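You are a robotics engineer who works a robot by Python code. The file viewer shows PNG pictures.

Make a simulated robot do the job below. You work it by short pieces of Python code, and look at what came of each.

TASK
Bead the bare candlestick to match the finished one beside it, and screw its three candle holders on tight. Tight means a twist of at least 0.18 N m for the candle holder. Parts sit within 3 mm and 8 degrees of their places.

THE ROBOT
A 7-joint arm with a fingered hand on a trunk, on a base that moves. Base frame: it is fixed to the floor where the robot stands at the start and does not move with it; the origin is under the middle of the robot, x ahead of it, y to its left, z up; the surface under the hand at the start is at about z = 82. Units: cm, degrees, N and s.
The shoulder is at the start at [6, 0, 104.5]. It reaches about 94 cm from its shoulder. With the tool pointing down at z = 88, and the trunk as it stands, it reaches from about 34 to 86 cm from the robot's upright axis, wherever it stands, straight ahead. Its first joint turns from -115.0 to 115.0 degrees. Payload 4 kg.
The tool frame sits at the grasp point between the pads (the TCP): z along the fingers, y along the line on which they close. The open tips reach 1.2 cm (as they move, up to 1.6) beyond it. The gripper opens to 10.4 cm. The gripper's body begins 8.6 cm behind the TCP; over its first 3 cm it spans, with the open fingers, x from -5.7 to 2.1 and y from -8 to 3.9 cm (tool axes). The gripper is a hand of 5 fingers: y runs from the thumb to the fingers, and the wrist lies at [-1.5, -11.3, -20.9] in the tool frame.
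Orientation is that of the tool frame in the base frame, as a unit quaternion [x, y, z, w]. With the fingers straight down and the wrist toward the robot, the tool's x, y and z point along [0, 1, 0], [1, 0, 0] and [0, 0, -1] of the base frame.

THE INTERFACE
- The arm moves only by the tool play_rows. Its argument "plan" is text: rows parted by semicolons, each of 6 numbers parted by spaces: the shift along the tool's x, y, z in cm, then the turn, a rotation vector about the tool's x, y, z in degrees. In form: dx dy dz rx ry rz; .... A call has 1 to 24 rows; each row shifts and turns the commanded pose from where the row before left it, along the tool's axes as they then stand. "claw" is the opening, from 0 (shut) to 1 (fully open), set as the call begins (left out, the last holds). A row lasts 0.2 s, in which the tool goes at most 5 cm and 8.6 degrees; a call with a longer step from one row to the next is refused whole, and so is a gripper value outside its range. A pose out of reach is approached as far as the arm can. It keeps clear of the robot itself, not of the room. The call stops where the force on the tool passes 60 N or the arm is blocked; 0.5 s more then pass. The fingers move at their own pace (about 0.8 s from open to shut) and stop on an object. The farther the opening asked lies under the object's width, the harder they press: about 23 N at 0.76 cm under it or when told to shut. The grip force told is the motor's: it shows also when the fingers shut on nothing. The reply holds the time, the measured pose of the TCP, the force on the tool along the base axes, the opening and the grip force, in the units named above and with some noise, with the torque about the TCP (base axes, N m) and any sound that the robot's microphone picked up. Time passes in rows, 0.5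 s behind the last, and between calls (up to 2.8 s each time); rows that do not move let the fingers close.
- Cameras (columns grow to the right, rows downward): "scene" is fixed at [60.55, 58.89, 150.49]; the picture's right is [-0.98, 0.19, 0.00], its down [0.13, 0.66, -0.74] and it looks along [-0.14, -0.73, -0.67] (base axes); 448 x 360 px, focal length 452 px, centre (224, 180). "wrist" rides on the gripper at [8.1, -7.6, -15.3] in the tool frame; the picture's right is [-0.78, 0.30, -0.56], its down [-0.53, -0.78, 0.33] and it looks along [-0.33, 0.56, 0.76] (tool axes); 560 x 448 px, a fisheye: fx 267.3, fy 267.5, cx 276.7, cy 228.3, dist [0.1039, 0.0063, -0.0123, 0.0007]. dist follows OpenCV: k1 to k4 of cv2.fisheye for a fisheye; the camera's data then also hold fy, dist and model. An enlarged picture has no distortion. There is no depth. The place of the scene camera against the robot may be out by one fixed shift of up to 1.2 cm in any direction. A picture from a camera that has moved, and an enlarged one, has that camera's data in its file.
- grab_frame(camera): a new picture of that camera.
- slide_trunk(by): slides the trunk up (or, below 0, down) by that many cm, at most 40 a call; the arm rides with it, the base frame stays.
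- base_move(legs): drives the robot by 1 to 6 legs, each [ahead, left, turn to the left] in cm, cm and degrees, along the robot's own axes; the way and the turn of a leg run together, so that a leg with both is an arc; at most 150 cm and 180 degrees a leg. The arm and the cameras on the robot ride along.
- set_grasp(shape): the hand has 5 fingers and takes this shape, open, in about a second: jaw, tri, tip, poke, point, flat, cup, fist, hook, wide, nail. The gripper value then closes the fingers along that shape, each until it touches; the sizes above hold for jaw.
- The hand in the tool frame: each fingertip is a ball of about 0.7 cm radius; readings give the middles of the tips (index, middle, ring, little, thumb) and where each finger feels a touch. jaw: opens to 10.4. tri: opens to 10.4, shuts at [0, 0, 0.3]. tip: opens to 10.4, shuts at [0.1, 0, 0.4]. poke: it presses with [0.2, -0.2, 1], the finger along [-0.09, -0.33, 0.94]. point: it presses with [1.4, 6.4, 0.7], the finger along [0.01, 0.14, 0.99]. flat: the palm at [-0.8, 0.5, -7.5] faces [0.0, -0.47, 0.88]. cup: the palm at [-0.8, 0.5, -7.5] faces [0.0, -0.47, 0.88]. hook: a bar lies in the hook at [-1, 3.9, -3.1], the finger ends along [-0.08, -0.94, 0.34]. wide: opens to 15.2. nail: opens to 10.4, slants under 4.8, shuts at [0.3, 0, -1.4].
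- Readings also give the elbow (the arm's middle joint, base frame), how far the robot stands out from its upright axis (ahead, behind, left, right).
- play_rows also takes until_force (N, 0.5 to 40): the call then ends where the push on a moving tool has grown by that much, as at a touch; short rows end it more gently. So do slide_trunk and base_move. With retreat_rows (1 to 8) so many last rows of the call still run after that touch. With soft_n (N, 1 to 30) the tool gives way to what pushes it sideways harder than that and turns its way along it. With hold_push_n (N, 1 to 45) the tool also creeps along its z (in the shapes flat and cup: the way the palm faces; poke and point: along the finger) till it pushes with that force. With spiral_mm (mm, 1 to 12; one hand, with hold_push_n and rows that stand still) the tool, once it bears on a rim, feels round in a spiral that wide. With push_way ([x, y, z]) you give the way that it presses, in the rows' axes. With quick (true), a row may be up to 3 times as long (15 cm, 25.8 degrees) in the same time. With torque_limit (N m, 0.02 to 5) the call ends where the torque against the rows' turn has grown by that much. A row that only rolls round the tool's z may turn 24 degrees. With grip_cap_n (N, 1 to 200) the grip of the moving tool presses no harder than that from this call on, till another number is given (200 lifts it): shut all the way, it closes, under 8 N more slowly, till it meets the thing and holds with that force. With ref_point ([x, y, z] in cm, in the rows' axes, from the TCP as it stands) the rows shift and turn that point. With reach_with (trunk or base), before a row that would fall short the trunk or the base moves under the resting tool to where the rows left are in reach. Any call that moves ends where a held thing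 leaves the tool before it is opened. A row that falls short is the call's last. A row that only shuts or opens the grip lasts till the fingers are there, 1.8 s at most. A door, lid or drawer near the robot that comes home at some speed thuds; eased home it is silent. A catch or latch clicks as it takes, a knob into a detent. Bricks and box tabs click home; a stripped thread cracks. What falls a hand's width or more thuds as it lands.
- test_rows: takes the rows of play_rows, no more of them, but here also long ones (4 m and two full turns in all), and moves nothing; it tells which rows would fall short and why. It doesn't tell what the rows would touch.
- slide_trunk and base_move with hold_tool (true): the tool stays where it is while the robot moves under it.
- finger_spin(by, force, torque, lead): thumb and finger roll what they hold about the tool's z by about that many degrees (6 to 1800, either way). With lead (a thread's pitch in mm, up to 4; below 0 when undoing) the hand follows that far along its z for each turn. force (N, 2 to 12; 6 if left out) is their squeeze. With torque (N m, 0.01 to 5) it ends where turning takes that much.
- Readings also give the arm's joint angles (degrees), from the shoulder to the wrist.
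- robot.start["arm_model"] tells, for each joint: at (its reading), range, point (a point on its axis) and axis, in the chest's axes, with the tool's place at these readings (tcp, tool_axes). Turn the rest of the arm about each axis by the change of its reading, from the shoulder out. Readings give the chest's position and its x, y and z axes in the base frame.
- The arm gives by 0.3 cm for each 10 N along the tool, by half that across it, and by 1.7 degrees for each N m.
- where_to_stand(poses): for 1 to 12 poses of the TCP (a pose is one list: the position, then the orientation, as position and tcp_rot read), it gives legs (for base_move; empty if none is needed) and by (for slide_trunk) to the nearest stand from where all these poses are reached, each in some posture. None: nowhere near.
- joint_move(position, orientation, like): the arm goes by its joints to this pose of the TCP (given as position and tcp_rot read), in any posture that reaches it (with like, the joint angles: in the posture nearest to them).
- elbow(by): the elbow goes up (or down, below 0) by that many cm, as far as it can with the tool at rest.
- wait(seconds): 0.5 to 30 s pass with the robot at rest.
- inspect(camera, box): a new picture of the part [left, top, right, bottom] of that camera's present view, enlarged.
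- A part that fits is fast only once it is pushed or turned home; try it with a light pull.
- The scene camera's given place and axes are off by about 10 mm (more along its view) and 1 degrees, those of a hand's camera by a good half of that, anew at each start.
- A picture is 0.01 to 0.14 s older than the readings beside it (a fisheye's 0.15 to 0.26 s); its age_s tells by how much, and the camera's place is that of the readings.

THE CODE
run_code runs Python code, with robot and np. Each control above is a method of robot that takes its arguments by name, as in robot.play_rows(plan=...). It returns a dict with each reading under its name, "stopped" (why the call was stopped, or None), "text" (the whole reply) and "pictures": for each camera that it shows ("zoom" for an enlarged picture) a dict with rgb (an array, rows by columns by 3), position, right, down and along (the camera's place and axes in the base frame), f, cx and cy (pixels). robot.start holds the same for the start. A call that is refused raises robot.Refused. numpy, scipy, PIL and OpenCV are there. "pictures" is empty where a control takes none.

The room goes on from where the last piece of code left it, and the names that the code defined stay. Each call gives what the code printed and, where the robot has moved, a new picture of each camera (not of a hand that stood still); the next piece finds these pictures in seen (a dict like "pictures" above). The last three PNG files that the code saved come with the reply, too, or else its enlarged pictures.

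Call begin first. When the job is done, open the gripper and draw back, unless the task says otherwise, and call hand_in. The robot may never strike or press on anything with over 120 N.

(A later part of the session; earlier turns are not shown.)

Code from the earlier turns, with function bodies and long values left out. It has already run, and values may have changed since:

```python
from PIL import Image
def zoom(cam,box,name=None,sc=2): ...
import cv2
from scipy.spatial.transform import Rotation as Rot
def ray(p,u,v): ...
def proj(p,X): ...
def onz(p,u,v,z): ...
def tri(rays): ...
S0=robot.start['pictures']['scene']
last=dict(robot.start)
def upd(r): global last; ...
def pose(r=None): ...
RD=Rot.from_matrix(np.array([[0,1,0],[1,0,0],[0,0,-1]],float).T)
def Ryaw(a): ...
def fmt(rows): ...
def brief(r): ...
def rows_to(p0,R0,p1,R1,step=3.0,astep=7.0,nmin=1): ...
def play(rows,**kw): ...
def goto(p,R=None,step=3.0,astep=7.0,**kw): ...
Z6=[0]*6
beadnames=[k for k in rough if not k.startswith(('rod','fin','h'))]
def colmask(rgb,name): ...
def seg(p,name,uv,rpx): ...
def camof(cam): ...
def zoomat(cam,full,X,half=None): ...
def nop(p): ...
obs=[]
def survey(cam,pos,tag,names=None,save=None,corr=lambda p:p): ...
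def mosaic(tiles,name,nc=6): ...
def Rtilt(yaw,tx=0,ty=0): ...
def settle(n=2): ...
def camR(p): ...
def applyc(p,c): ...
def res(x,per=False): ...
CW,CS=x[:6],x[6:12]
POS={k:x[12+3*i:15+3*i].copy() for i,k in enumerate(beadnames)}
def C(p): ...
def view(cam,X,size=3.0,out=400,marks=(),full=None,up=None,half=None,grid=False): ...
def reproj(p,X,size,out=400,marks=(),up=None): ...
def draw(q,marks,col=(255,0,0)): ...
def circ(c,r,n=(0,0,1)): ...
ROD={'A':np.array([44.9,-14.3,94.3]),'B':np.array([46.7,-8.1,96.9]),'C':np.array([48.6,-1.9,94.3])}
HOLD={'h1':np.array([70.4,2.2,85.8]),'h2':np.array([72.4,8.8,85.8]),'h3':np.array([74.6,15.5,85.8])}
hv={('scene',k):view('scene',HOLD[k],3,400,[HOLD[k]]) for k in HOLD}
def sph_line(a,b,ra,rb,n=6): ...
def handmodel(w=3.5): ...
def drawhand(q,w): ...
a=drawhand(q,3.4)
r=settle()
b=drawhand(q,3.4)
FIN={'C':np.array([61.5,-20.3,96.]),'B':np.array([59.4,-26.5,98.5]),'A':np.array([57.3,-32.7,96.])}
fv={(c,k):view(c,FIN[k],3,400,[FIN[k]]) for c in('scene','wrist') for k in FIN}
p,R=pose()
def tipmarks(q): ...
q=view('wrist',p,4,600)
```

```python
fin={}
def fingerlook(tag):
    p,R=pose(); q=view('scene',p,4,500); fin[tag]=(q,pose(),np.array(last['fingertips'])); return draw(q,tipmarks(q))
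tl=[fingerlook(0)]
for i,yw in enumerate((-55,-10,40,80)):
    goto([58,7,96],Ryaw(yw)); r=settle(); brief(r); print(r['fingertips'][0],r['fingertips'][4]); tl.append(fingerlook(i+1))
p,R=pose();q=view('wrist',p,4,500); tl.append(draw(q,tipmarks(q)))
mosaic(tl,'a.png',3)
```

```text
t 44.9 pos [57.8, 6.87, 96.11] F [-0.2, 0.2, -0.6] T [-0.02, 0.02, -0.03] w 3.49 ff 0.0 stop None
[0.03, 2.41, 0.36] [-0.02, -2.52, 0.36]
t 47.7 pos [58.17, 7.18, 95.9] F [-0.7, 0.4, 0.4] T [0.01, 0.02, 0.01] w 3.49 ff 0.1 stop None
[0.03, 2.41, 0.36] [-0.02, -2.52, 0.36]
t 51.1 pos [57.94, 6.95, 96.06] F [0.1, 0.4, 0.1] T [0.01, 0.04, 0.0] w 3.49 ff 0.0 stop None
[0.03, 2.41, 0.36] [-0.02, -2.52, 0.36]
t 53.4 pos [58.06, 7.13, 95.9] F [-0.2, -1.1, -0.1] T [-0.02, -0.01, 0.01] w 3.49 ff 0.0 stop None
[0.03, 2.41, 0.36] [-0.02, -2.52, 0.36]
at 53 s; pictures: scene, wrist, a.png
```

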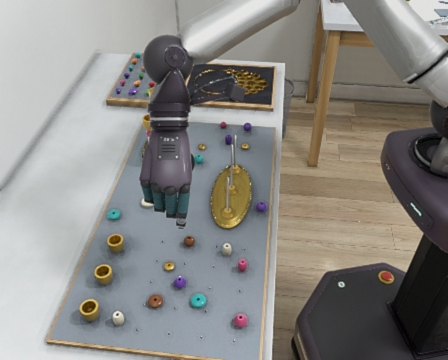

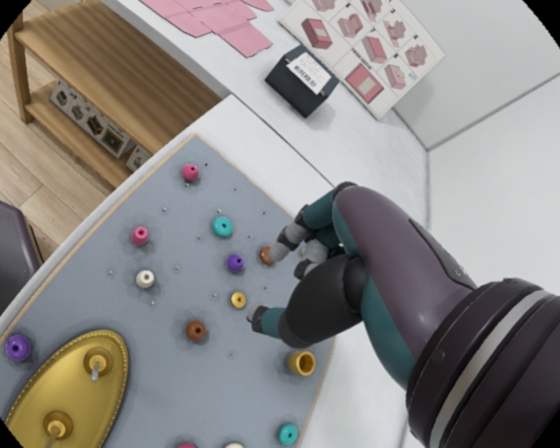

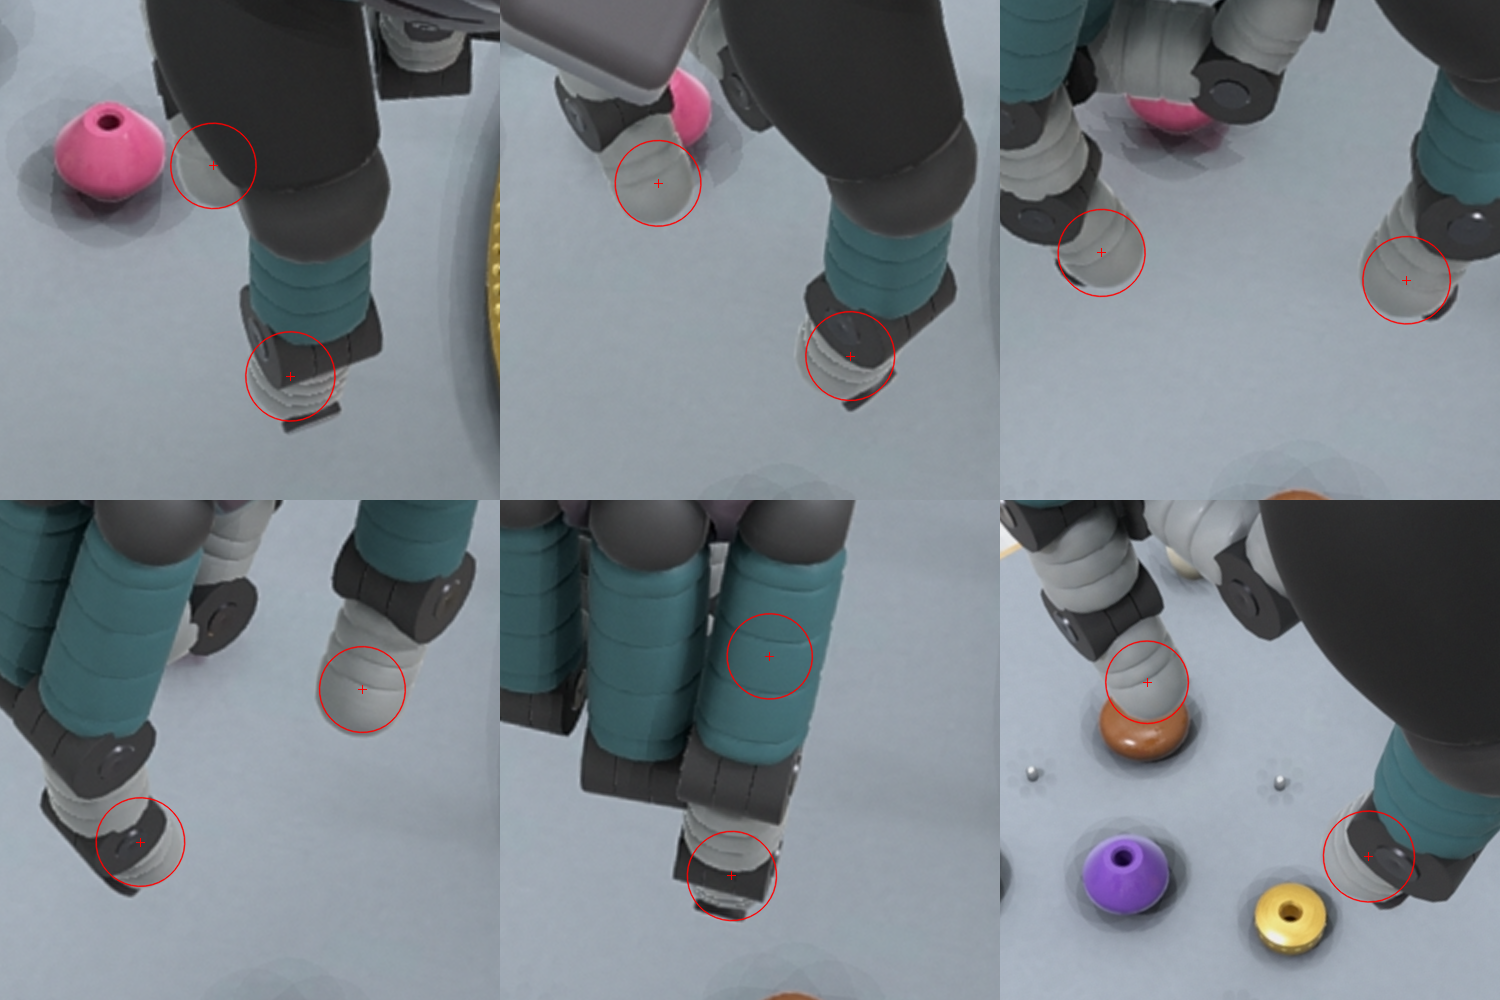

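```python
for k,a,b in (('h1',(193,188),(193,195)),('h2',(185,195),(184,192))):
    X,e=tri([ray(hv['scene',k],*a),ray(hv['wrist',k],*b)]); print(k,X,e); HOLD[k]=X
HOLD['h3']=onz(hv['scene','h3'],190,196,(HOLD['h1'][2]+HOLD['h2'][2])/2); print(HOLD['h3'])
for k,a,b in (('C',(185,173),(184,173)),('B',(176,172),(175,168)),('A',(169,169),(165,168))):
    X=onz(fv['scene',k],*a,HOLD['h1'][2]-83.12+93.3+(2.5 if k=='B' else 0)); print(k,X,onz(fv['wrist',k],*b,X[2])); FIN[k]=X
MAT=83.12
DIM={'gold':(1.85,0.8),'R':(2.12,2.04),'S':(1.72,1.6),'O':(1.66,2.48),'D':(2.56,1.07),'B':(2.17,1.8)}
def dim(k):
    if k.startswith('gold'): return DIM['gold']
    if k[0]=='h': return (2.8,3.0)
    return DIM[k.rstrip('0123456789')[-1]]
gone=set(); STACK={'A':[],'B':[],'C':[]}; RB=85.1
def obstacles(skip=()):
    S=[]
    for k in 'ABC':
        top=RB+sum(dim(b)[1] for b in STACK[k])
        if k not in skip:
            for z in np.arange(RB,ROD[k][2]+0.01,0.4): S.append((*ROD[k][:2],z,0.2))
            for z in np.arange(84,top-0.9,0.4): S.append((*ROD[k][:2],z,1.4 if z>top-3 else 1.3))
        for z in np.arange(84,FIN[k][2]-0.6,0.5): S.append((*FIN[k][:2],z,1.5))
    for k in beadnames:
        if k in gone or k in skip: continue
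        S.append((*POS[k],max(dim(k))/2 if dim(k)[1]>1.2 else 0.9))
    for k in HOLD:
        if k in gone or k in skip: continue
        S+=[(*HOLD[k][:2],HOLD[k][2]-0.9,1.6),(*HOLD[k][:2],84.3,1.4)]
    return np.array(S)
def clearance(p,yaw,w,skip=(),up=15):
    H=handmodel(w); Ob=obstacles(skip); best=99
    for dz in np.arange(0,up+0.1,1.0):
        X=np.array(p)+[0,0,dz]+Ryaw(yaw).apply(H[:,:3])
        D=np.linalg.norm(X[:,None]-Ob[None,:,:3],axis=2)-H[:,3:4]-Ob[None,:,3]; best=min(best,D.min())
    return best
yaws=range(-75,91,15); print('       ',list(yaws))
for k in beadnames:
    p=POS[k].copy(); p[2]=max(p[2]+0.33,MAT+1.1); print('%-8s'%k,np.array([clearance(p,y,dim(k)[0]+1.0,(k,)) for y in yaws]).round(1))
for k in 'ABC': print(k,np.array([clearance(ROD[k]-[0,0,1.5],y,3.2,(k,)) for y in yaws]).round(1))
goto([62,12,94],Ryaw(0))
for i in range(5):
    r=settle(1); c=camof('wrist'); p,R=pose(); print(p,r['tcp_rot'],R.inv().apply(c['position']-p),c['position'],np.round(c['along']*100,2))
```

```text
h1 [70.45  2.36 86.21] [0.03, 0.03]
h2 [72.57  8.98 86.07] [0.02, 0.02]
[74.69 15.71 86.14]
C [ 61.73 -20.44  96.39] [ 61.73 -20.43  96.39]
B [ 59.76 -26.67  98.89] [ 59.74 -26.89  98.89]
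A [ 57.76 -32.97  96.39] [ 57.78 -33.12  96.39]
        [-75, -60, -45, -30, -15, 0, 15, 30, 45, 60, 75, 90]
pinkS    [1.9 2.4 1.9 1.6 1.5 1.8 2.3 3.  3.  2.3 1.8 1.7]
purpR1   [3.4 2.7 2.2 1.8 1.8 2.2 2.5 2.2 2.2 2.7 2.7 2.8]
purpO    [1.4 1.  0.7 0.6 0.8 1.2 1.7 2.2 2.7 3.  2.5 2. ]
gold1    [1.4 2.  2.6 2.4 1.9 1.6 1.6 1.6 1.  0.9 0.8 1. ]
gold2    [ 0.8  0.1 -0.3 -0.4  0.   0.6  1.3  1.8  2.   2.2  2.   1.4]
tealR    [1.9 2.  2.  2.  1.8 2.4 1.9 2.3 1.6 1.3 1.2 0.8]
tealB    [ 1.2  0.3 -0.8 -0.7 -0.   0.1 -0.2 -0.7 -1.  -1.5 -1.7 -1.1]
creamD   [ 1.3  1.9  2.   1.3  0.8  0.5  0.7  1.   0.3 -0.   0.   0.5]
pinkB1   [1.3 1.  0.9 1.3 1.3 1.2 1.4 1.8 1.4 2.6 1.7 1.2]
tealD1   [2.8 3.3 4.  4.  3.4 2.8 2.5 2.6 3.  3.4 2.8 2.5]
purpR2   [ 2.8  2.3  2.2  2.5  1.9  0.6  0.4  1.1  1.3  0.2  0.4 -0.1]
brownS   [3.4 3.2 2.7 2.5 2.6 2.8 2.3 2.5 2.3 2.5 2.8 2.7]
creamO1  [0.1 0.1 0.3 0.8 1.3 1.9 2.5 2.7 2.3 1.7 1.1 0.6]
pinkO    [0.3 0.2 0.5 0.9 1.5 2.  2.6 2.7 2.2 1.7 1.1 0.6]
gold3    [0.  0.1 0.5 1.1 1.7 2.2 2.5 2.  1.8 1.5 0.9 0.4]
purpB    [0.4 0.5 0.7 1.1 1.6 1.7 1.2 1.  1.2 1.6 1.1 0.6]
brownD   [2.8 3.  3.2 2.6 1.9 1.2 0.6 0.4 0.6 1.1 1.8 2.5]
tealD2   [0.4 0.1 0.3 0.8 1.4 2.1 2.6 2.8 2.9 2.3 1.6 0.9]
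creamO2  [ 1.2  0.5 -0.1 -0.5 -0.4  0.1  0.7  0.9  1.2  1.5  1.6  1.9]
pinkB2   [4.2 3.7 3.4 3.6 4.  3.9 4.  4.2 4.7 4.9 5.2 4.9]
A [2.5 3.4 4.3 5.3 5.7 4.9 4.  3.1 2.3 1.7 1.6 1.9]
B [3.8 4.3 4.7 5.2 5.5 5.3 4.7 4.1 3.6 3.3 3.2 3.3]
C [1.2 0.4 0.3 1.  1.3 2.  3.1 3.1 2.3 1.7 1.5 1.8]
[61.98 11.93 93.92] [0.707, 0.708, -0.002, -0.001] [  8.24  -7.8  -15.32] [ 54.23  20.18 109.26] [ 55.5  -33.19 -76.28]
[61.94 11.87 93.91] [0.707, 0.708, -0.002, -0.001] [  8.26  -7.79 -15.38] [ 54.2   20.14 109.31] [ 55.53 -33.23 -76.23]
[61.77 11.95 94.04] [0.707, 0.708, -0.002, -0.001] [  8.17  -7.63 -15.26] [ 54.19  20.13 109.32] [ 55.54 -33.21 -76.23]
[61.77 11.94 94.04] [0.707, 0.708, -0.002, -0.001] [  8.18  -7.63 -15.26] [ 54.19  20.13 109.32] [ 55.54 -33.22 -76.23]
[61.77 11.95 94.04] [0.707, 0.708, -0.002, -0.001] [  8.17  -7.63 -15.26] [ 54.19  20.13 109.32] [ 55.54 -33.22 -76.22]
at 59 s; pictures: scene, wrist
```

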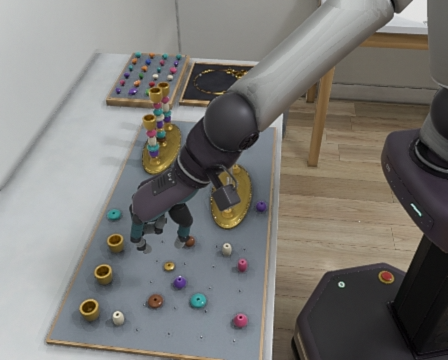

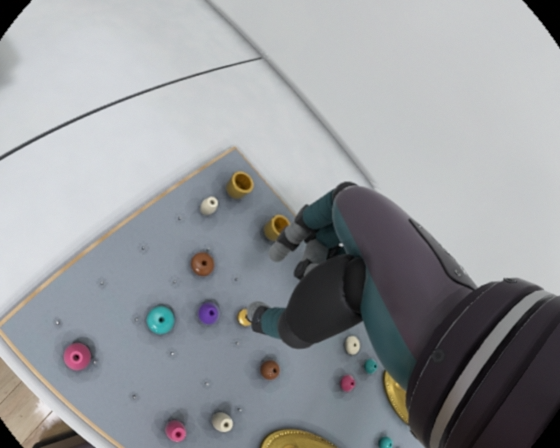

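```python
offs=[];rots=[];seen_t=set()
for o in obs:
    if o['cam']!='wrist' or o['tag'] in seen_t: continue
    seen_t.add(o['tag']); p,R=o['tcp']; offs.append(R.inv().apply(o['p']['position']-p)); rots.append(R.inv()*Rot.from_matrix(camR(o['p'])))
rng=np.random.default_rng(0)
for i in range(14):
    r=goto(np.array([62,12,94])+rng.uniform(-1,1,3),Ryaw(rng.uniform(-5,5))); c0=camof('wrist'); r=settle(2); c=camof('wrist'); p,R=pose()
    offs.append(R.inv().apply(c['position']-p)); rots.append(R.inv()*Rot.from_matrix(camR(c)))
    if i<5: print(c['position']-c0['position'])
offs=np.array(offs); print(offs); print(offs.mean(0),offs.std(0))
RCT=Rot.concatenate(rots).mean(); print(np.array([(RCT.inv()*r).as_rotvec(degrees=True) for r in rots]).std(0)); print(RCT.as_matrix().T)
```

```text
[-0.01  0.01 -0.04]
[-0.01  0.01  0.  ]
[0.03 0.02 0.01]
[ 0.01 -0.02  0.  ]
[ 0.07  0.12 -0.22]
[[  8.09  -7.48 -15.34]
 [  8.09  -7.68 -15.37]
 [  8.34  -7.61 -15.28]
 [  8.12  -7.61 -15.31]
 [  8.18  -7.67 -15.49]
 [  8.19  -7.69 -15.29]
 [  8.07  -7.79 -15.34]
 [  8.22  -7.62 -15.21]
 [  8.11  -7.56 -15.27]
 [  8.17  -7.71 -15.25]
 [  8.13  -7.66 -15.36]
 [  8.19  -7.58 -15.21]
 [  8.09  -7.49 -15.4 ]
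 [  7.99  -7.62 -15.4 ]
 [  8.13  -7.65 -15.26]
 [  8.05  -7.59 -15.07]
 [  8.21  -7.73 -15.37]
 [  8.19  -7.47 -15.35]
 [  8.12  -7.66 -15.28]
 [  8.17  -7.67 -15.4 ]
 [  8.12  -7.53 -15.34]
 [  8.    -7.78 -15.46]
 [  8.22  -7.61 -15.28]
 [  8.27  -7.76 -15.44]
 [  8.02  -7.74 -15.44]]
[  8.14  -7.64 -15.33] [0.08 0.09 0.09]
[0.07 0.09 0.09]
[[-0.78  0.3  -0.56]
 [-0.53 -0.78  0.33]
 [-0.33  0.56  0.76]]
at 77 s; pictures: scene, wrist
```

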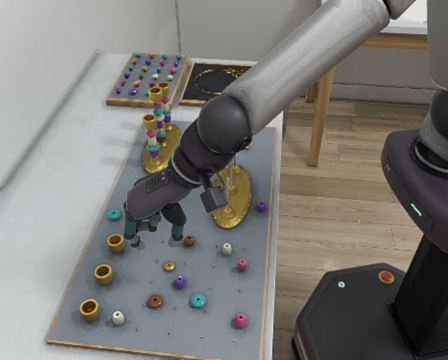

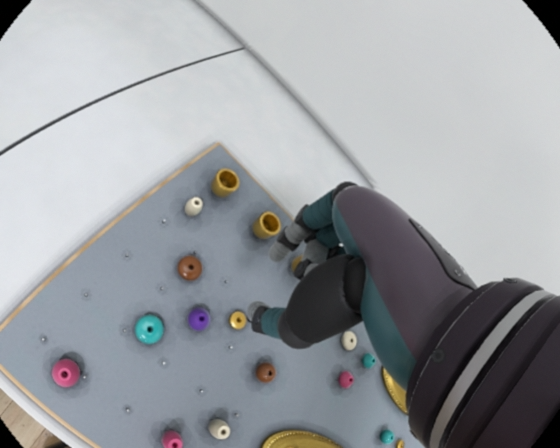

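```python
OFF=offs.mean(0)
EST=dict(p=pose()[0],R=pose()[1],var=0.06**2,Rc=pose()[1])
def campose(c):
    R=Rot.from_matrix(camR(c))*RCT.inv(); return c['position']-R.apply(OFF),R
FULL={}
def measure(dp=None,extra=0.0):
    c=camof('wrist'); FULL['wrist']=c; p1,R1=campose(c); p2,R2=pose()
    pm=(p1+p2)/2; EST['R']=Rot.concatenate([R1,R2]).mean()
    if dp is None: EST['p']=pm; EST['var']=0.045**2; return
    pp=EST['p']+dp; v=EST['var']+(0.008*np.linalg.norm(dp))**2+0.008**2+extra**2
    if np.abs(pm-pp).max()>0.25: v=1
    K=v/(v+0.045**2); EST['p']=pp+K*(pm-pp); EST['var']=(1-K)*v
def mv(p,R=None,step=3.0,astep=7.0,tail=1,**kw):
    p0,R0=EST['p'],EST['R']; p=np.array(p,float); R1=R0 if R is None else R
    r=play(rows_to(p0,R0,p,R1,step,astep)+[Z6]*tail,**kw)
    if r['stopped']: measure()
    else: measure(p-p0,0.003*np.degrees((R0.inv()*R1).magnitude()))
    return r
def rel(d,**kw): return mv(EST['p']+np.array(d,float),**kw)
def fine(p,R,n=3,**kw):
    for i in range(n):
        r=mv(p,R,**kw); e=np.linalg.norm(EST['p']-p); a=np.degrees((EST['R'].inv()*R).magnitude())
        if r['stopped'] or (i>0 and e<0.04 and a<0.3): break
    return r
def wcam(p):
    """wrist picture with the pose rebuilt from the filtered tool pose"""
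    q=dict(p); q['position']=EST['p']+EST['R'].apply(OFF); q['right'],q['down'],q['along']=(EST['R']*RCT).as_matrix().T
    return applyc(q,CW)
def V(cam,X,size=2.5,out=500):
    X=np.array(X,float)
    if cam not in FULL: FULL[cam]=camof(cam)
    f=wcam if cam=='wrist' else C
    cf=f(FULL[cam]); dist=np.linalg.norm(X-cf['position'])
    half=max(46 if cam=='wrist' else 30, size/dist*cf['f']*1.3)
    return reproj(f(zoomat(cam,cf,X,half)),X,size,out)
def tipmarks(q):
    p,R=EST['p'],EST['R']; ft=np.array(last['fingertips']); m=[]
    for i,rr in((0,0.65),(4,0.75)):
        X=p+R.apply(ft[i]); m+=[circ(X,rr,X-q['position'])]
    return m
def beadmarks(k,X,ax=(0,0,1)):
    d,h=dim(k); ax=np.array(ax,float); return [circ(X,d/2,ax),circ(X+ax*h/2,0.24,ax)]
def claw(w): return float(np.clip((w-0.03)/10.45,0,1))
def st(r=None):
    r=r or last; print('est',EST['p'],'rot',(EST['R']*RD.inv()).as_rotvec(degrees=True),'F',r.get('mean force',r['force']),'T',r['wrist_torque'],'w',r['width'],'ff',r['finger_force'],'tips',r['fingertips'][0],r['fingertips'][4],'stop',r['stopped'])
measure()
k='brownD'; R=Ryaw(-15)
mv([*POS[k][:2],94],R,claw=claw(3.6)); fine(POS[k]+[0,0,2.0],R); st()
qs=[V(c,POS[k]+[0,0,0.5],3.5) for c in('scene','wrist')]
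mosaic([draw(q,tipmarks(q)+beadmarks(k,POS[k])) for q in qs],'a.png')
```

```text
est [64.35 14.94 85.7 ] rot [ -0.03  -0.22 -15.06] F [-0.2, -0.2, 0.5] T [-0.02, 0.03, 0.0] w 3.61 ff 0.1 tips [0.03, 2.52, 0.36] [-0.02, -2.52, 0.36] stop None
at 80 s; pictures: scene, wrist, a.png
```

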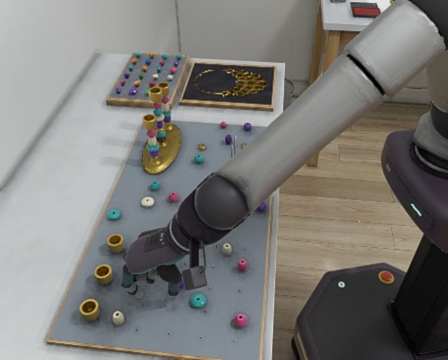

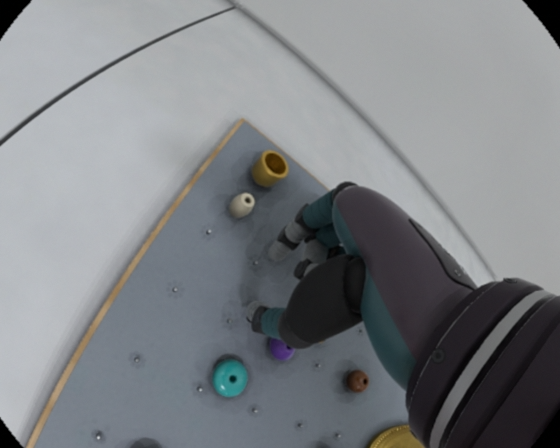

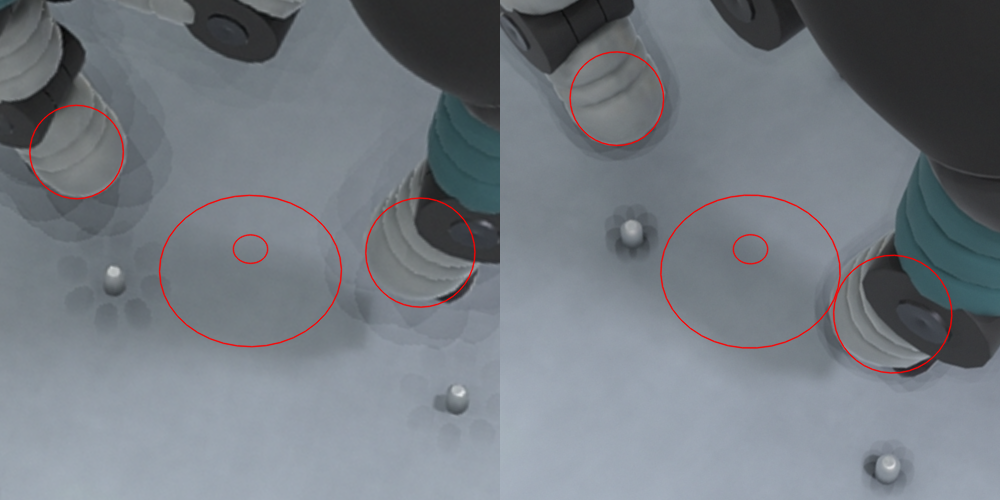

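```python
print(last['text'])
zoom('scene',[60,220,260,360],'a.png')
f=camof('wrist'); Image.fromarray(f['rgb']).resize((1120,896),Image.LANCZOS).save('b.png')
f=camof('scene'); Image.fromarray(f['rgb']).resize((1120,900),Image.LANCZOS).save('c.png')
```

```text
clock: 80.2
position: [64.42, 14.95, 85.79]
tcp_rot: [0.794, 0.609, 0.001, 0.002]
force: [-0.2, -0.2, 0.5]
wrist_torque: [-0.02, 0.03, 0.0]
width: 3.61
finger_force: 0.1
shape: tip
fingertips: [[0.03, 2.52, 0.36], [-0.86, -0.34, -4.73], [-2.49, -0.8, -5.64], [-3.72, -0.81, -6.12], [-0.02, -2.52, 0.36]]
joint angles: [-32.2, 43.9, -18.5, 90.0, -27.9, 19.0, 61.5]
elbow: [26.62, 12.91, 129.68]
joints allow a turn about the tool's z of: [110.0, -160.0]
trunk travel left (down, up): [-62.5, 36.5]
robot x, y, heading: [0.2, -0.01, 0.0]
stands out: [69.4, 27.6, 27.6, 27.6]
chest position: [0.16, 0.03, 104.41]
chest axes: [[1.0, 0.0, -0.0017], [0.0, 1.0, -0.0014], [0.0017, 0.0014, 1.0]]
at 80 s; pictures: a.png, b.png, c.png
```

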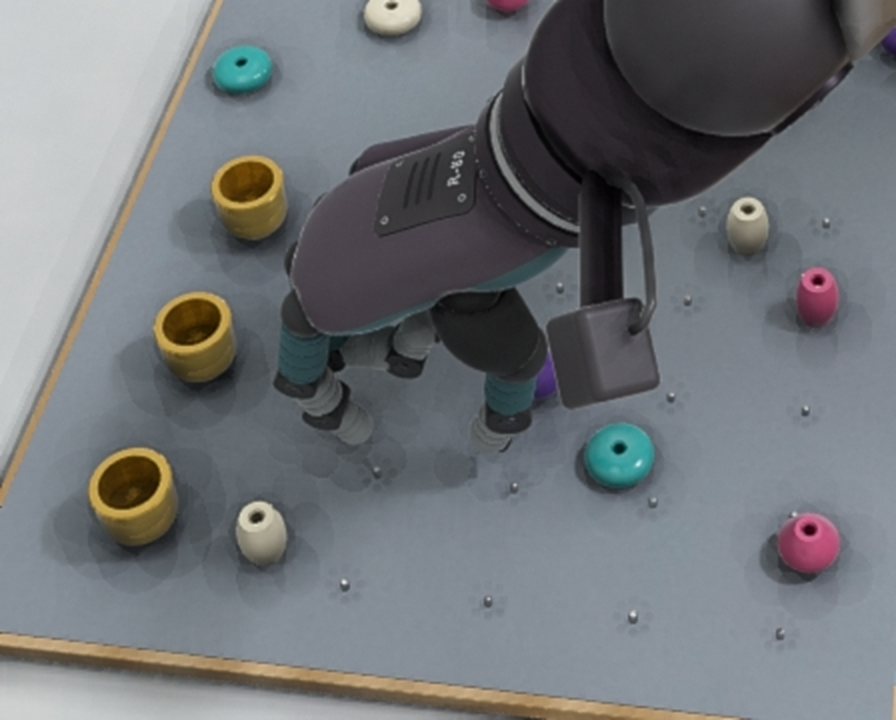

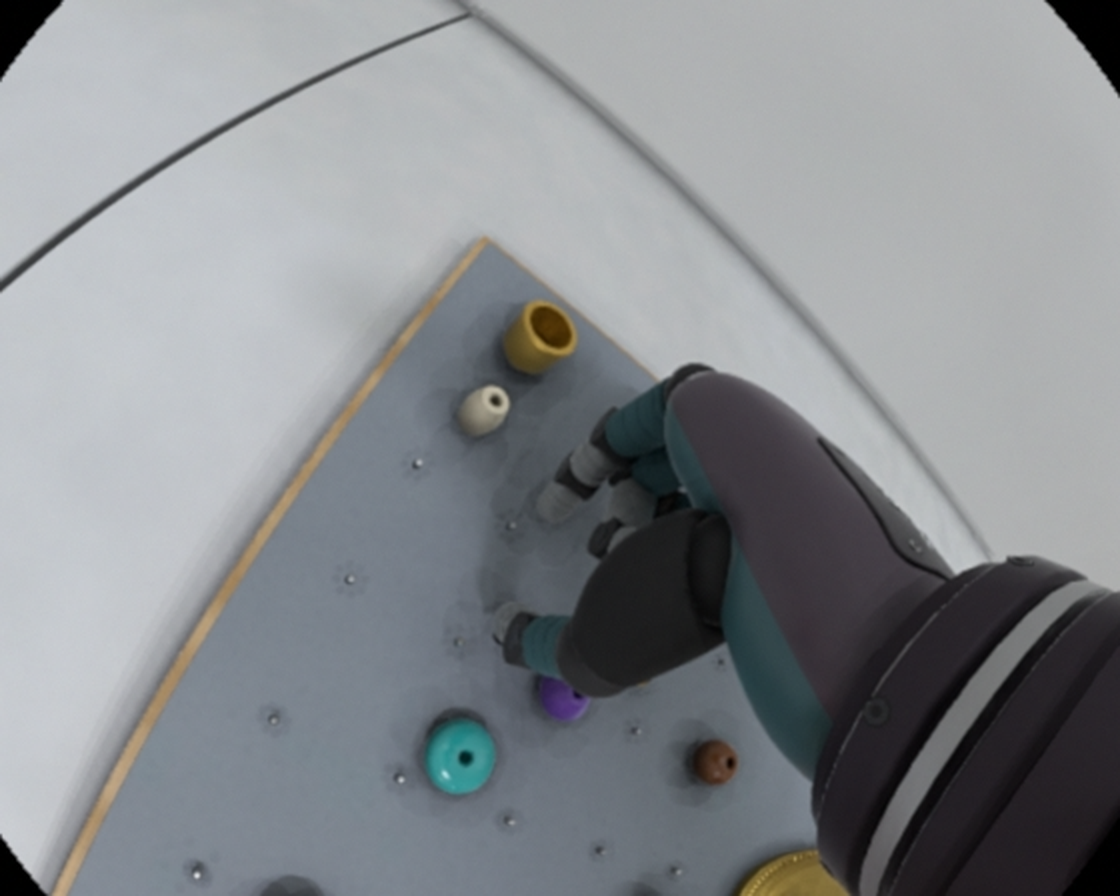

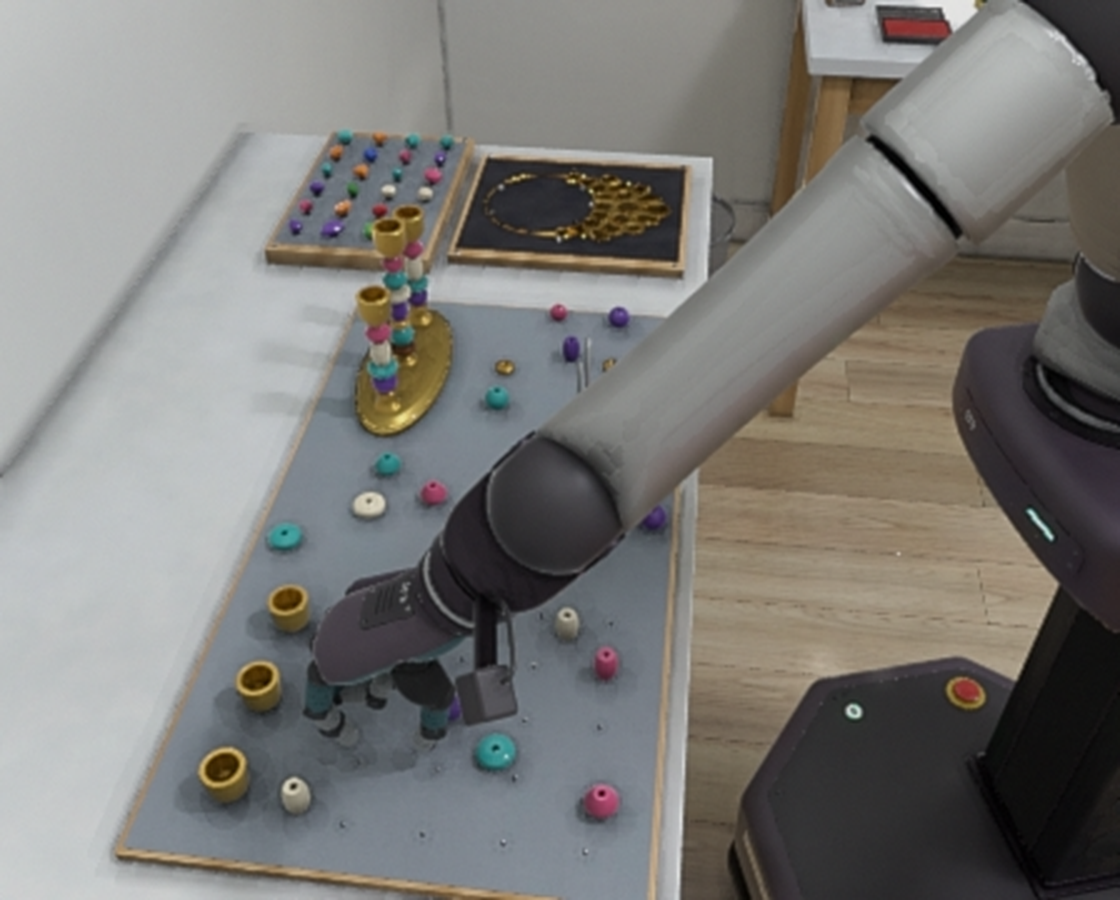

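```python
r=rel([0,0,10],step=1.0); st(); print(r['text'])
r=mv([52,14,102],Ryaw(-15)); print(r['text'])
zoom('scene',[60,190,280,360],'a.png')
f=camof('wrist'); Image.fromarray(f['rgb']).resize((1120,896),Image.LANCZOS).save('b.png')
```

```text
est [64.3  14.82 95.59] rot [ -0.05  -0.24 -15.07] F [0.2, 0.6, 0.9] T [-0.03, 0.0, 0.01] w 3.61 ff 0.1 tips [0.03, 2.52, 0.36] [-0.02, -2.52, 0.36] stop None
clock: 82.9
position: [64.39, 14.74, 95.6]
tcp_rot: [0.794, 0.608, 0.002, 0.002]
force: [0.2, 0.6, 0.9]
wrist_torque: [-0.03, 0.0, 0.01]
width: 3.61
finger_force: 0.1
shape: tip
fingertips: [[0.03, 2.52, 0.36], [-0.86, -0.34, -4.73], [-2.49, -0.8, -5.64], [-3.72, -0.81, -6.12], [-0.02, -2.52, 0.36]]
joint angles: [-26.9, 33.3, -11.1, 86.7, -27.3, 31.7, 54.1]
elbow: [23.1, 8.71, 133.52]
joints allow a turn about the tool's z of: [100.0, -150.0]
trunk travel left (down, up): [-62.5, 36.5]
robot x, y, heading: [0.2, -0.01, 0.0]
stands out: [69.4, 27.6, 27.6, 27.6]
chest position: [0.15, 0.02, 104.39]
chest axes: [[1.0, 0.0, -0.0016], [0.0, 1.0, -0.0012], [0.0016, 0.0012, 1.0]]
clock: 84.4
position: [52.12, 13.88, 102.19]
tcp_rot: [0.794, 0.608, 0.0, 0.0]
force: [-0.5, -0.5, 0.7]
wrist_torque: [0.0, -0.03, -0.05]
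width: 3.61
finger_force: 0.1
shape: tip
fingertips: [[0.03, 2.52, 0.36], [-0.86, -0.34, -4.73], [-2.49, -0.8, -5.64], [-3.72, -0.81, -6.12], [-0.02, -2.52, 0.36]]
joint angles: [-35.7, 11.3, -13.5, 105.6, -32.6, 37.7, 59.8]
elbow: [11.7, 3.86, 138.69]
joints allow a turn about the tool's z of: [130.0, -20.0]
trunk travel left (down, up): [-62.5, 36.5]
robot x, y, heading: [0.2, -0.01, 0.0]
stands out: [57.3, 27.6, 27.6, 27.6]
chest position: [-0.04, 0.08, 104.35]
chest axes: [[1.0, 0.0, -0.0009], [0.0, 1.0, -0.001], [0.0009, 0.001, 1.0]]
at 84 s; pictures: scene, wrist, a.png, b.png
```

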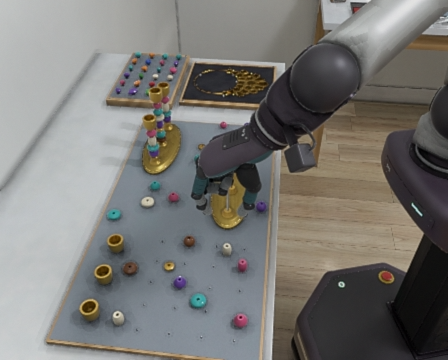

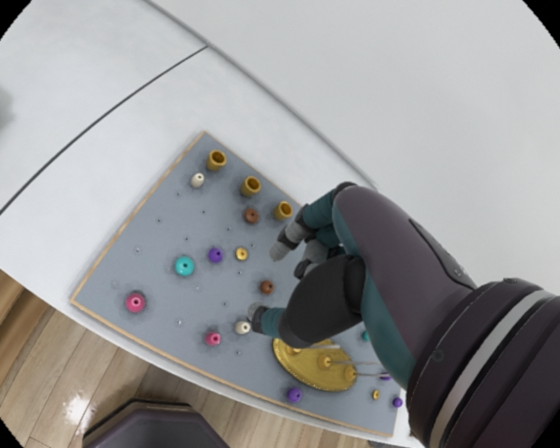

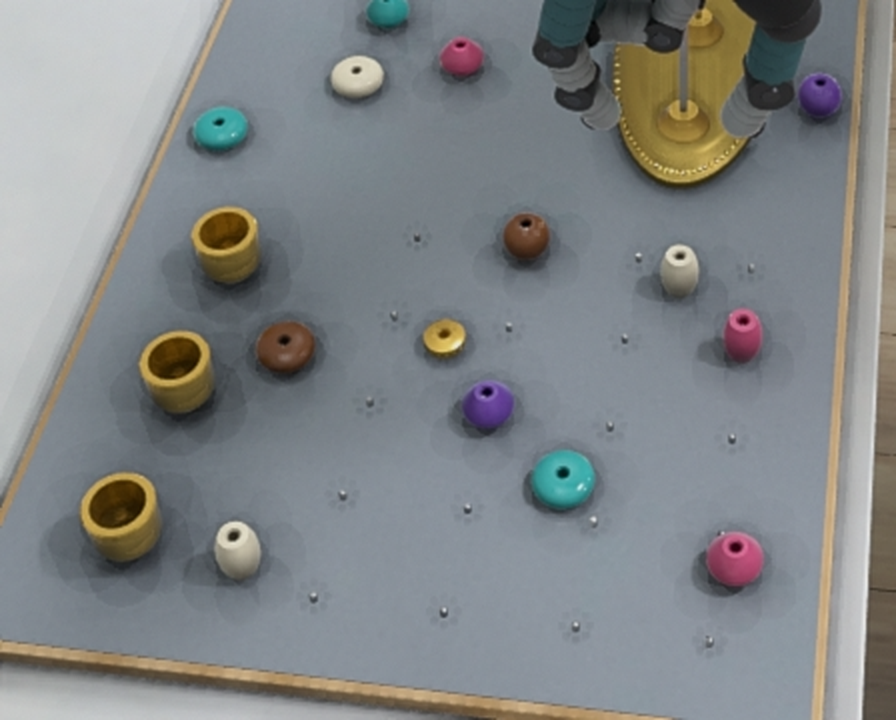

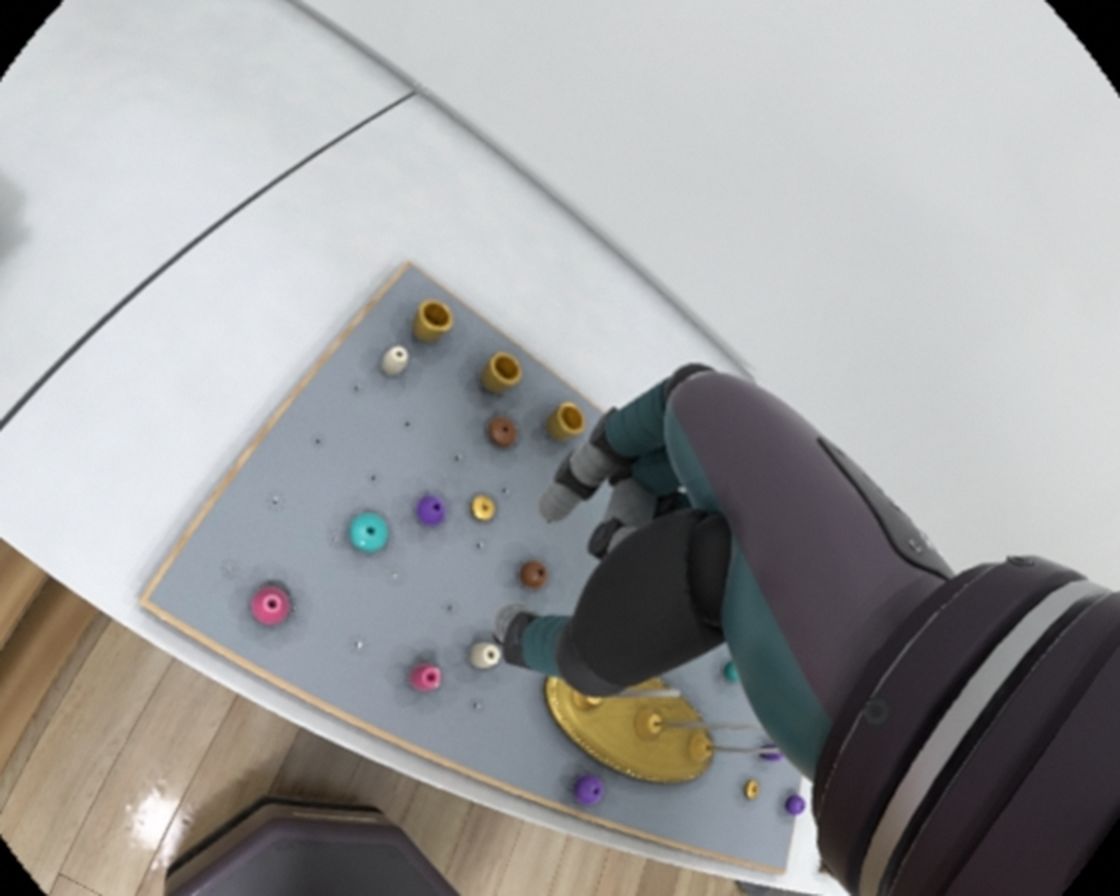

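```python
def locate(cam,k,X0,show=None):
    """silhouette centre on the known height"""
    q=V(cam,X0,2.4,400); s=seg(q,k,np.array([200,200.]),400/4.8*dim(k)[0]/2)
    if s is None:
        if show is not None: show.append(q['rgb'])
        return None
    X=onz(q,*s['c'],X0[2])
    if show is not None:
        im=draw(q,beadmarks(k,X)); cv2.polylines(im,[s['hull']],True,(255,255,0),1); show.append(im)
    return X
X0=onz(C(S0),130,268,83.66); print(X0); sh=[]
a=locate('scene','brownD',X0,sh); b=locate('wrist','brownD',X0,sh); print(a,b)
POS['brownD']=(a+b)/2
for k in beadnames:
    X=locate('scene',k,POS[k]); print(k,None if X is None else X-POS[k],end='; ')
mosaic(sh,'a.png')
p=POS['brownD']+[0,0,0.55]; print(); print(np.array([clearance(p,y,3.5,('brownD',)) for y in yaws]).round(1))
```

```text
[68.27  7.28 83.66]
[68.26  7.38 83.66] [68.    7.33 83.66]
pinkS [0.   0.01 0.  ]; purpR1 None; purpO None; gold1 [ 0.12 -0.18  0.  ]; gold2 None; tealR None; tealB [ 0.02 -0.02  0.  ]; creamD [0.   0.01 0.  ]; pinkB1 [ 0.01 -0.    0.  ]; tealD1 [-0.  0.  0.]; purpR2 [ 0.   -0.02  0.  ]; brownS [0.01 0.   0.  ]; creamO1 [-0.    0.01  0.  ]; pinkO [0.   0.02 0.  ]; gold3 [-0.    0.01  0.  ]; purpB [0.01 0.   0.  ]; brownD [0.13 0.03 0.  ]; tealD2 [-0.   -0.02  0.  ]; creamO2 [-0.01  0.01  0.  ]; pinkB2 [0.01 0.01 0.  ]; 
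[-0.3 -0.3  0.2  0.5  0.3 -0.5 -1.  -0.8 -0.1  0.4  0.6  0.3]
at 84 s; pictures: a.png
```

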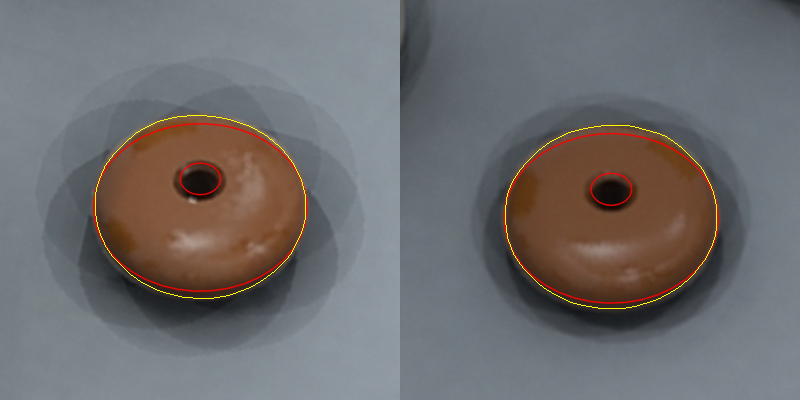

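```python
POS['brownD']=a.copy()
p=POS['brownD']+[0,0,0.55]; ys=np.arange(-120,135,5); print(dict(zip(ys.tolist(),[round(float(clearance(p,y,3.3,('brownD',),up=4)),1) for y in ys])))
def rows_to(p0,R0,p1,R1,step=3.0,astep=7.0,nmin=1):
    dR=(R0.inv()*R1).as_rotvec(degrees=True); L=np.linalg.norm(p1-p0)
    n=int(max(nmin,np.ceil(1.5*L/step),np.ceil(1.5*np.linalg.norm(dR)/astep),np.ceil(np.sqrt(6*L/0.9))-1,1))
    t=np.linspace(0,1,n+1); s=np.diff(3*t**2-2*t**3)
    rows=[];Rc=R0
    for f in s:
        rows.append(list(Rc.inv().apply((p1-p0)*f))+list(dR*f)); Rc=Rc*Rot.from_rotvec(dR*f,degrees=True)
    return rows
print(np.array(rows_to(np.zeros(3),RD,np.array([0,0,-8.]),RD))[:,2])
```

```text
{-120: 0.4, -115: 0.7, -110: 0.9, -105: 1.0, -100: 0.7, -95: 0.4, -90: 0.2, -85: -0.0, -80: -0.2, -75: -0.3, -70: -0.4, -65: -0.4, -60: -0.3, -55: -0.1, -50: 0.1, -45: 0.3, -40: 0.4, -35: 0.5, -30: 0.4, -25: 0.4, -20: 0.4, -15: 0.2, -10: -0.1, -5: -0.3, 0: -0.6, 5: -0.8, 10: -0.9, 15: -1.0, 20: -1.0, 25: -1.0, 30: -0.8, 35: -0.6, 40: -0.4, 45: -0.2, 50: 0.1, 55: 0.2, 60: 0.4, 65: 0.4, 70: 0.4, 75: 0.5, 80: 0.7, 85: 0.5, 90: 0.2, 95: 0.0, 100: -0.2, 105: -0.3, 110: -0.4, 115: -0.4, 120: -0.4, 125: -0.2, 130: -0.1}
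[0.44 1.14 1.56 1.7  1.56 1.14 0.44]
at 84 s; pictures: none, as the robot has not moved
```

```python
def obstacles(skip=()):
    S=[]
    for k in 'ABC':
        top=RB+sum(dim(b)[1] for b in STACK[k])
        if k not in skip:
            for z in np.arange(RB,ROD[k][2]+0.01,0.4): S.append((*ROD[k][:2],z,0.2))
            for z in np.arange(84,top-0.9,0.4): S.append((*ROD[k][:2],z,1.3))
        for z in np.arange(84,FIN[k][2]-0.6,0.5): S.append((*FIN[k][:2],z,1.5))
    for k in beadnames:
        if k in gone or k in skip: continue
        d,h=dim(k)
        if h<1.2: S+=[(*c,h/2) for c in circ(POS[k],d/2-h/2)[::5]]
        else: S.append((*POS[k],max(d,h)/2))
    for k in HOLD:
        if k in gone or k in skip: continue
        for dz in(0.2,0.8,1.4): S+=[(*c,0.25) for c in circ(HOLD[k]-[0,0,dz],1.22)[::3]]
    return np.array(S)
p=POS['brownD']+[0,0,0.55]; ys=np.arange(-60,30,5); print(dict(zip(ys.tolist(),[round(float(clearance(p,y,3.4,('brownD',),up=4)),1) for y in ys])))
k='brownD'; R=Ryaw(-30)
mv([*POS[k][:2],95],R,claw=claw(3.4)); fine([*POS[k][:2],88.5],R,step=1.5); st()
qs=[V(c,POS[k]+[0,0,1.5],5.5,600) for c in('scene','wrist')]
mosaic([draw(q,tipmarks(q)+beadmarks(k,POS[k])) for q in qs],'a.png')
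```

```text
{-60: -0.3, -55: -0.2, -50: 0.0, -45: 0.3, -40: 0.4, -35: 0.5, -30: 0.7, -25: 0.8, -20: 0.5, -15: 0.2, -10: -0.1, -5: -0.3, 0: -0.5, 5: -0.7, 10: -0.7, 15: -0.8, 20: -0.8, 25: -0.8}
est [68.25  7.38 88.48] rot [  0.38   0.07 -29.97] F [-0.2, 0.1, -0.9] T [-0.01, 0.01, 0.02] w 3.23 ff 0.0 tips [0.05, 2.42, 0.38] [-0.02, -2.52, 0.36] stop None
at 90 s; pictures: scene, wrist, a.png
```

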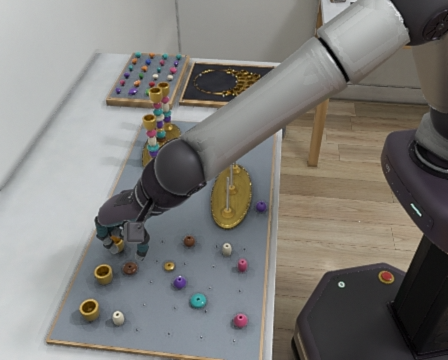

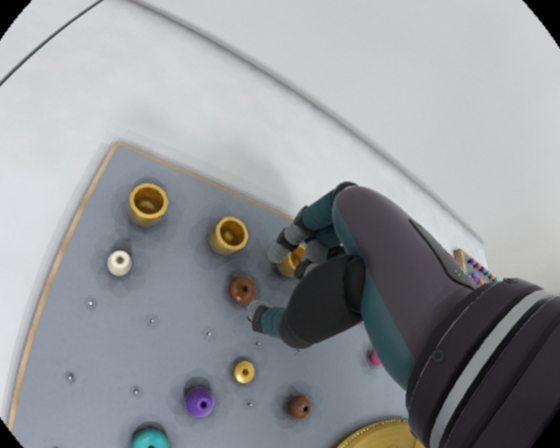

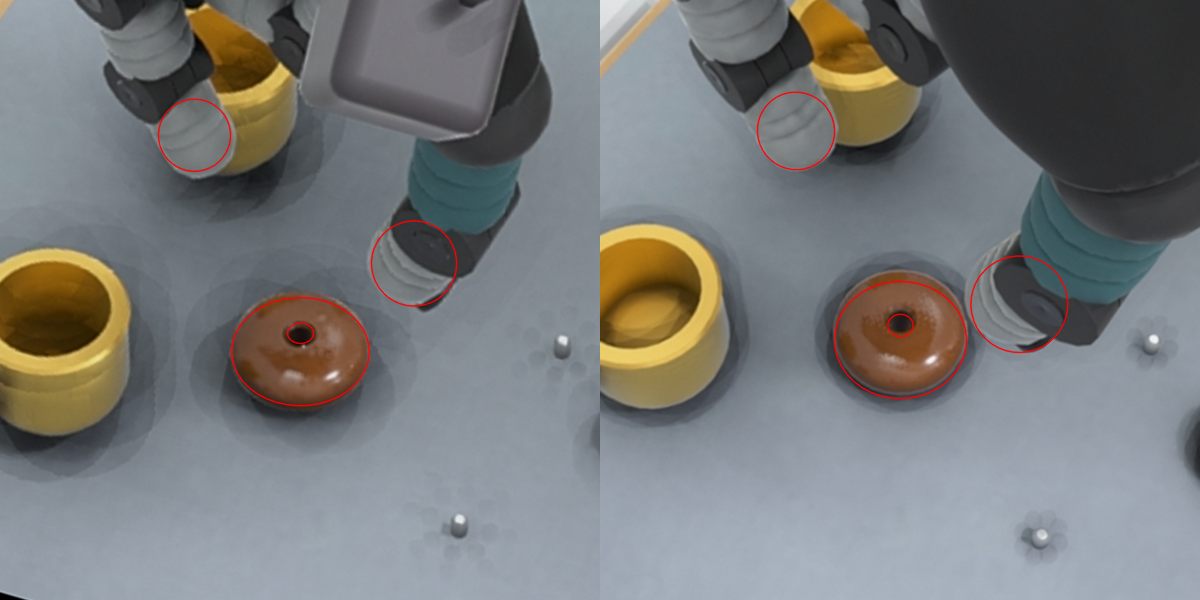

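```python
R=Ryaw(-27)
mv([*POS[k][:2],87.5],R,step=0.5,claw=claw(3.6)); st()
mv([*POS[k][:2],85.5],R,step=0.4,until_force=3); st()
sh=[]; X=locate('wrist',k,POS[k],sh); print(None if X is None else X-POS[k])
qs=[V(c,POS[k]+[0,0,0.8],4.5,600) for c in('scene','wrist')]
mosaic([draw(q,tipmarks(q)+beadmarks(k,POS[k])) for q in qs],'a.png')
```

```text
est [68.22  7.4  87.51] rot [ -0.34  -0.25 -27.1 ] F [0.7, -0.2, 0.5] T [0.01, -0.01, 0.01] w 3.59 ff 0.0 tips [0.0, 2.52, 0.39] [-0.02, -2.52, 0.36] stop None
est [68.29  7.37 85.51] rot [  0.13  -0.18 -27.16] F [0.8, 0.0, -0.1] T [0.02, -0.02, 0.0] w 3.59 ff 0.0 tips [0.0, 2.52, 0.39] [-0.02, -2.52, 0.36] stop None
[-0.08  0.09  0.  ]
at 93 s; pictures: scene, wrist, a.png
```

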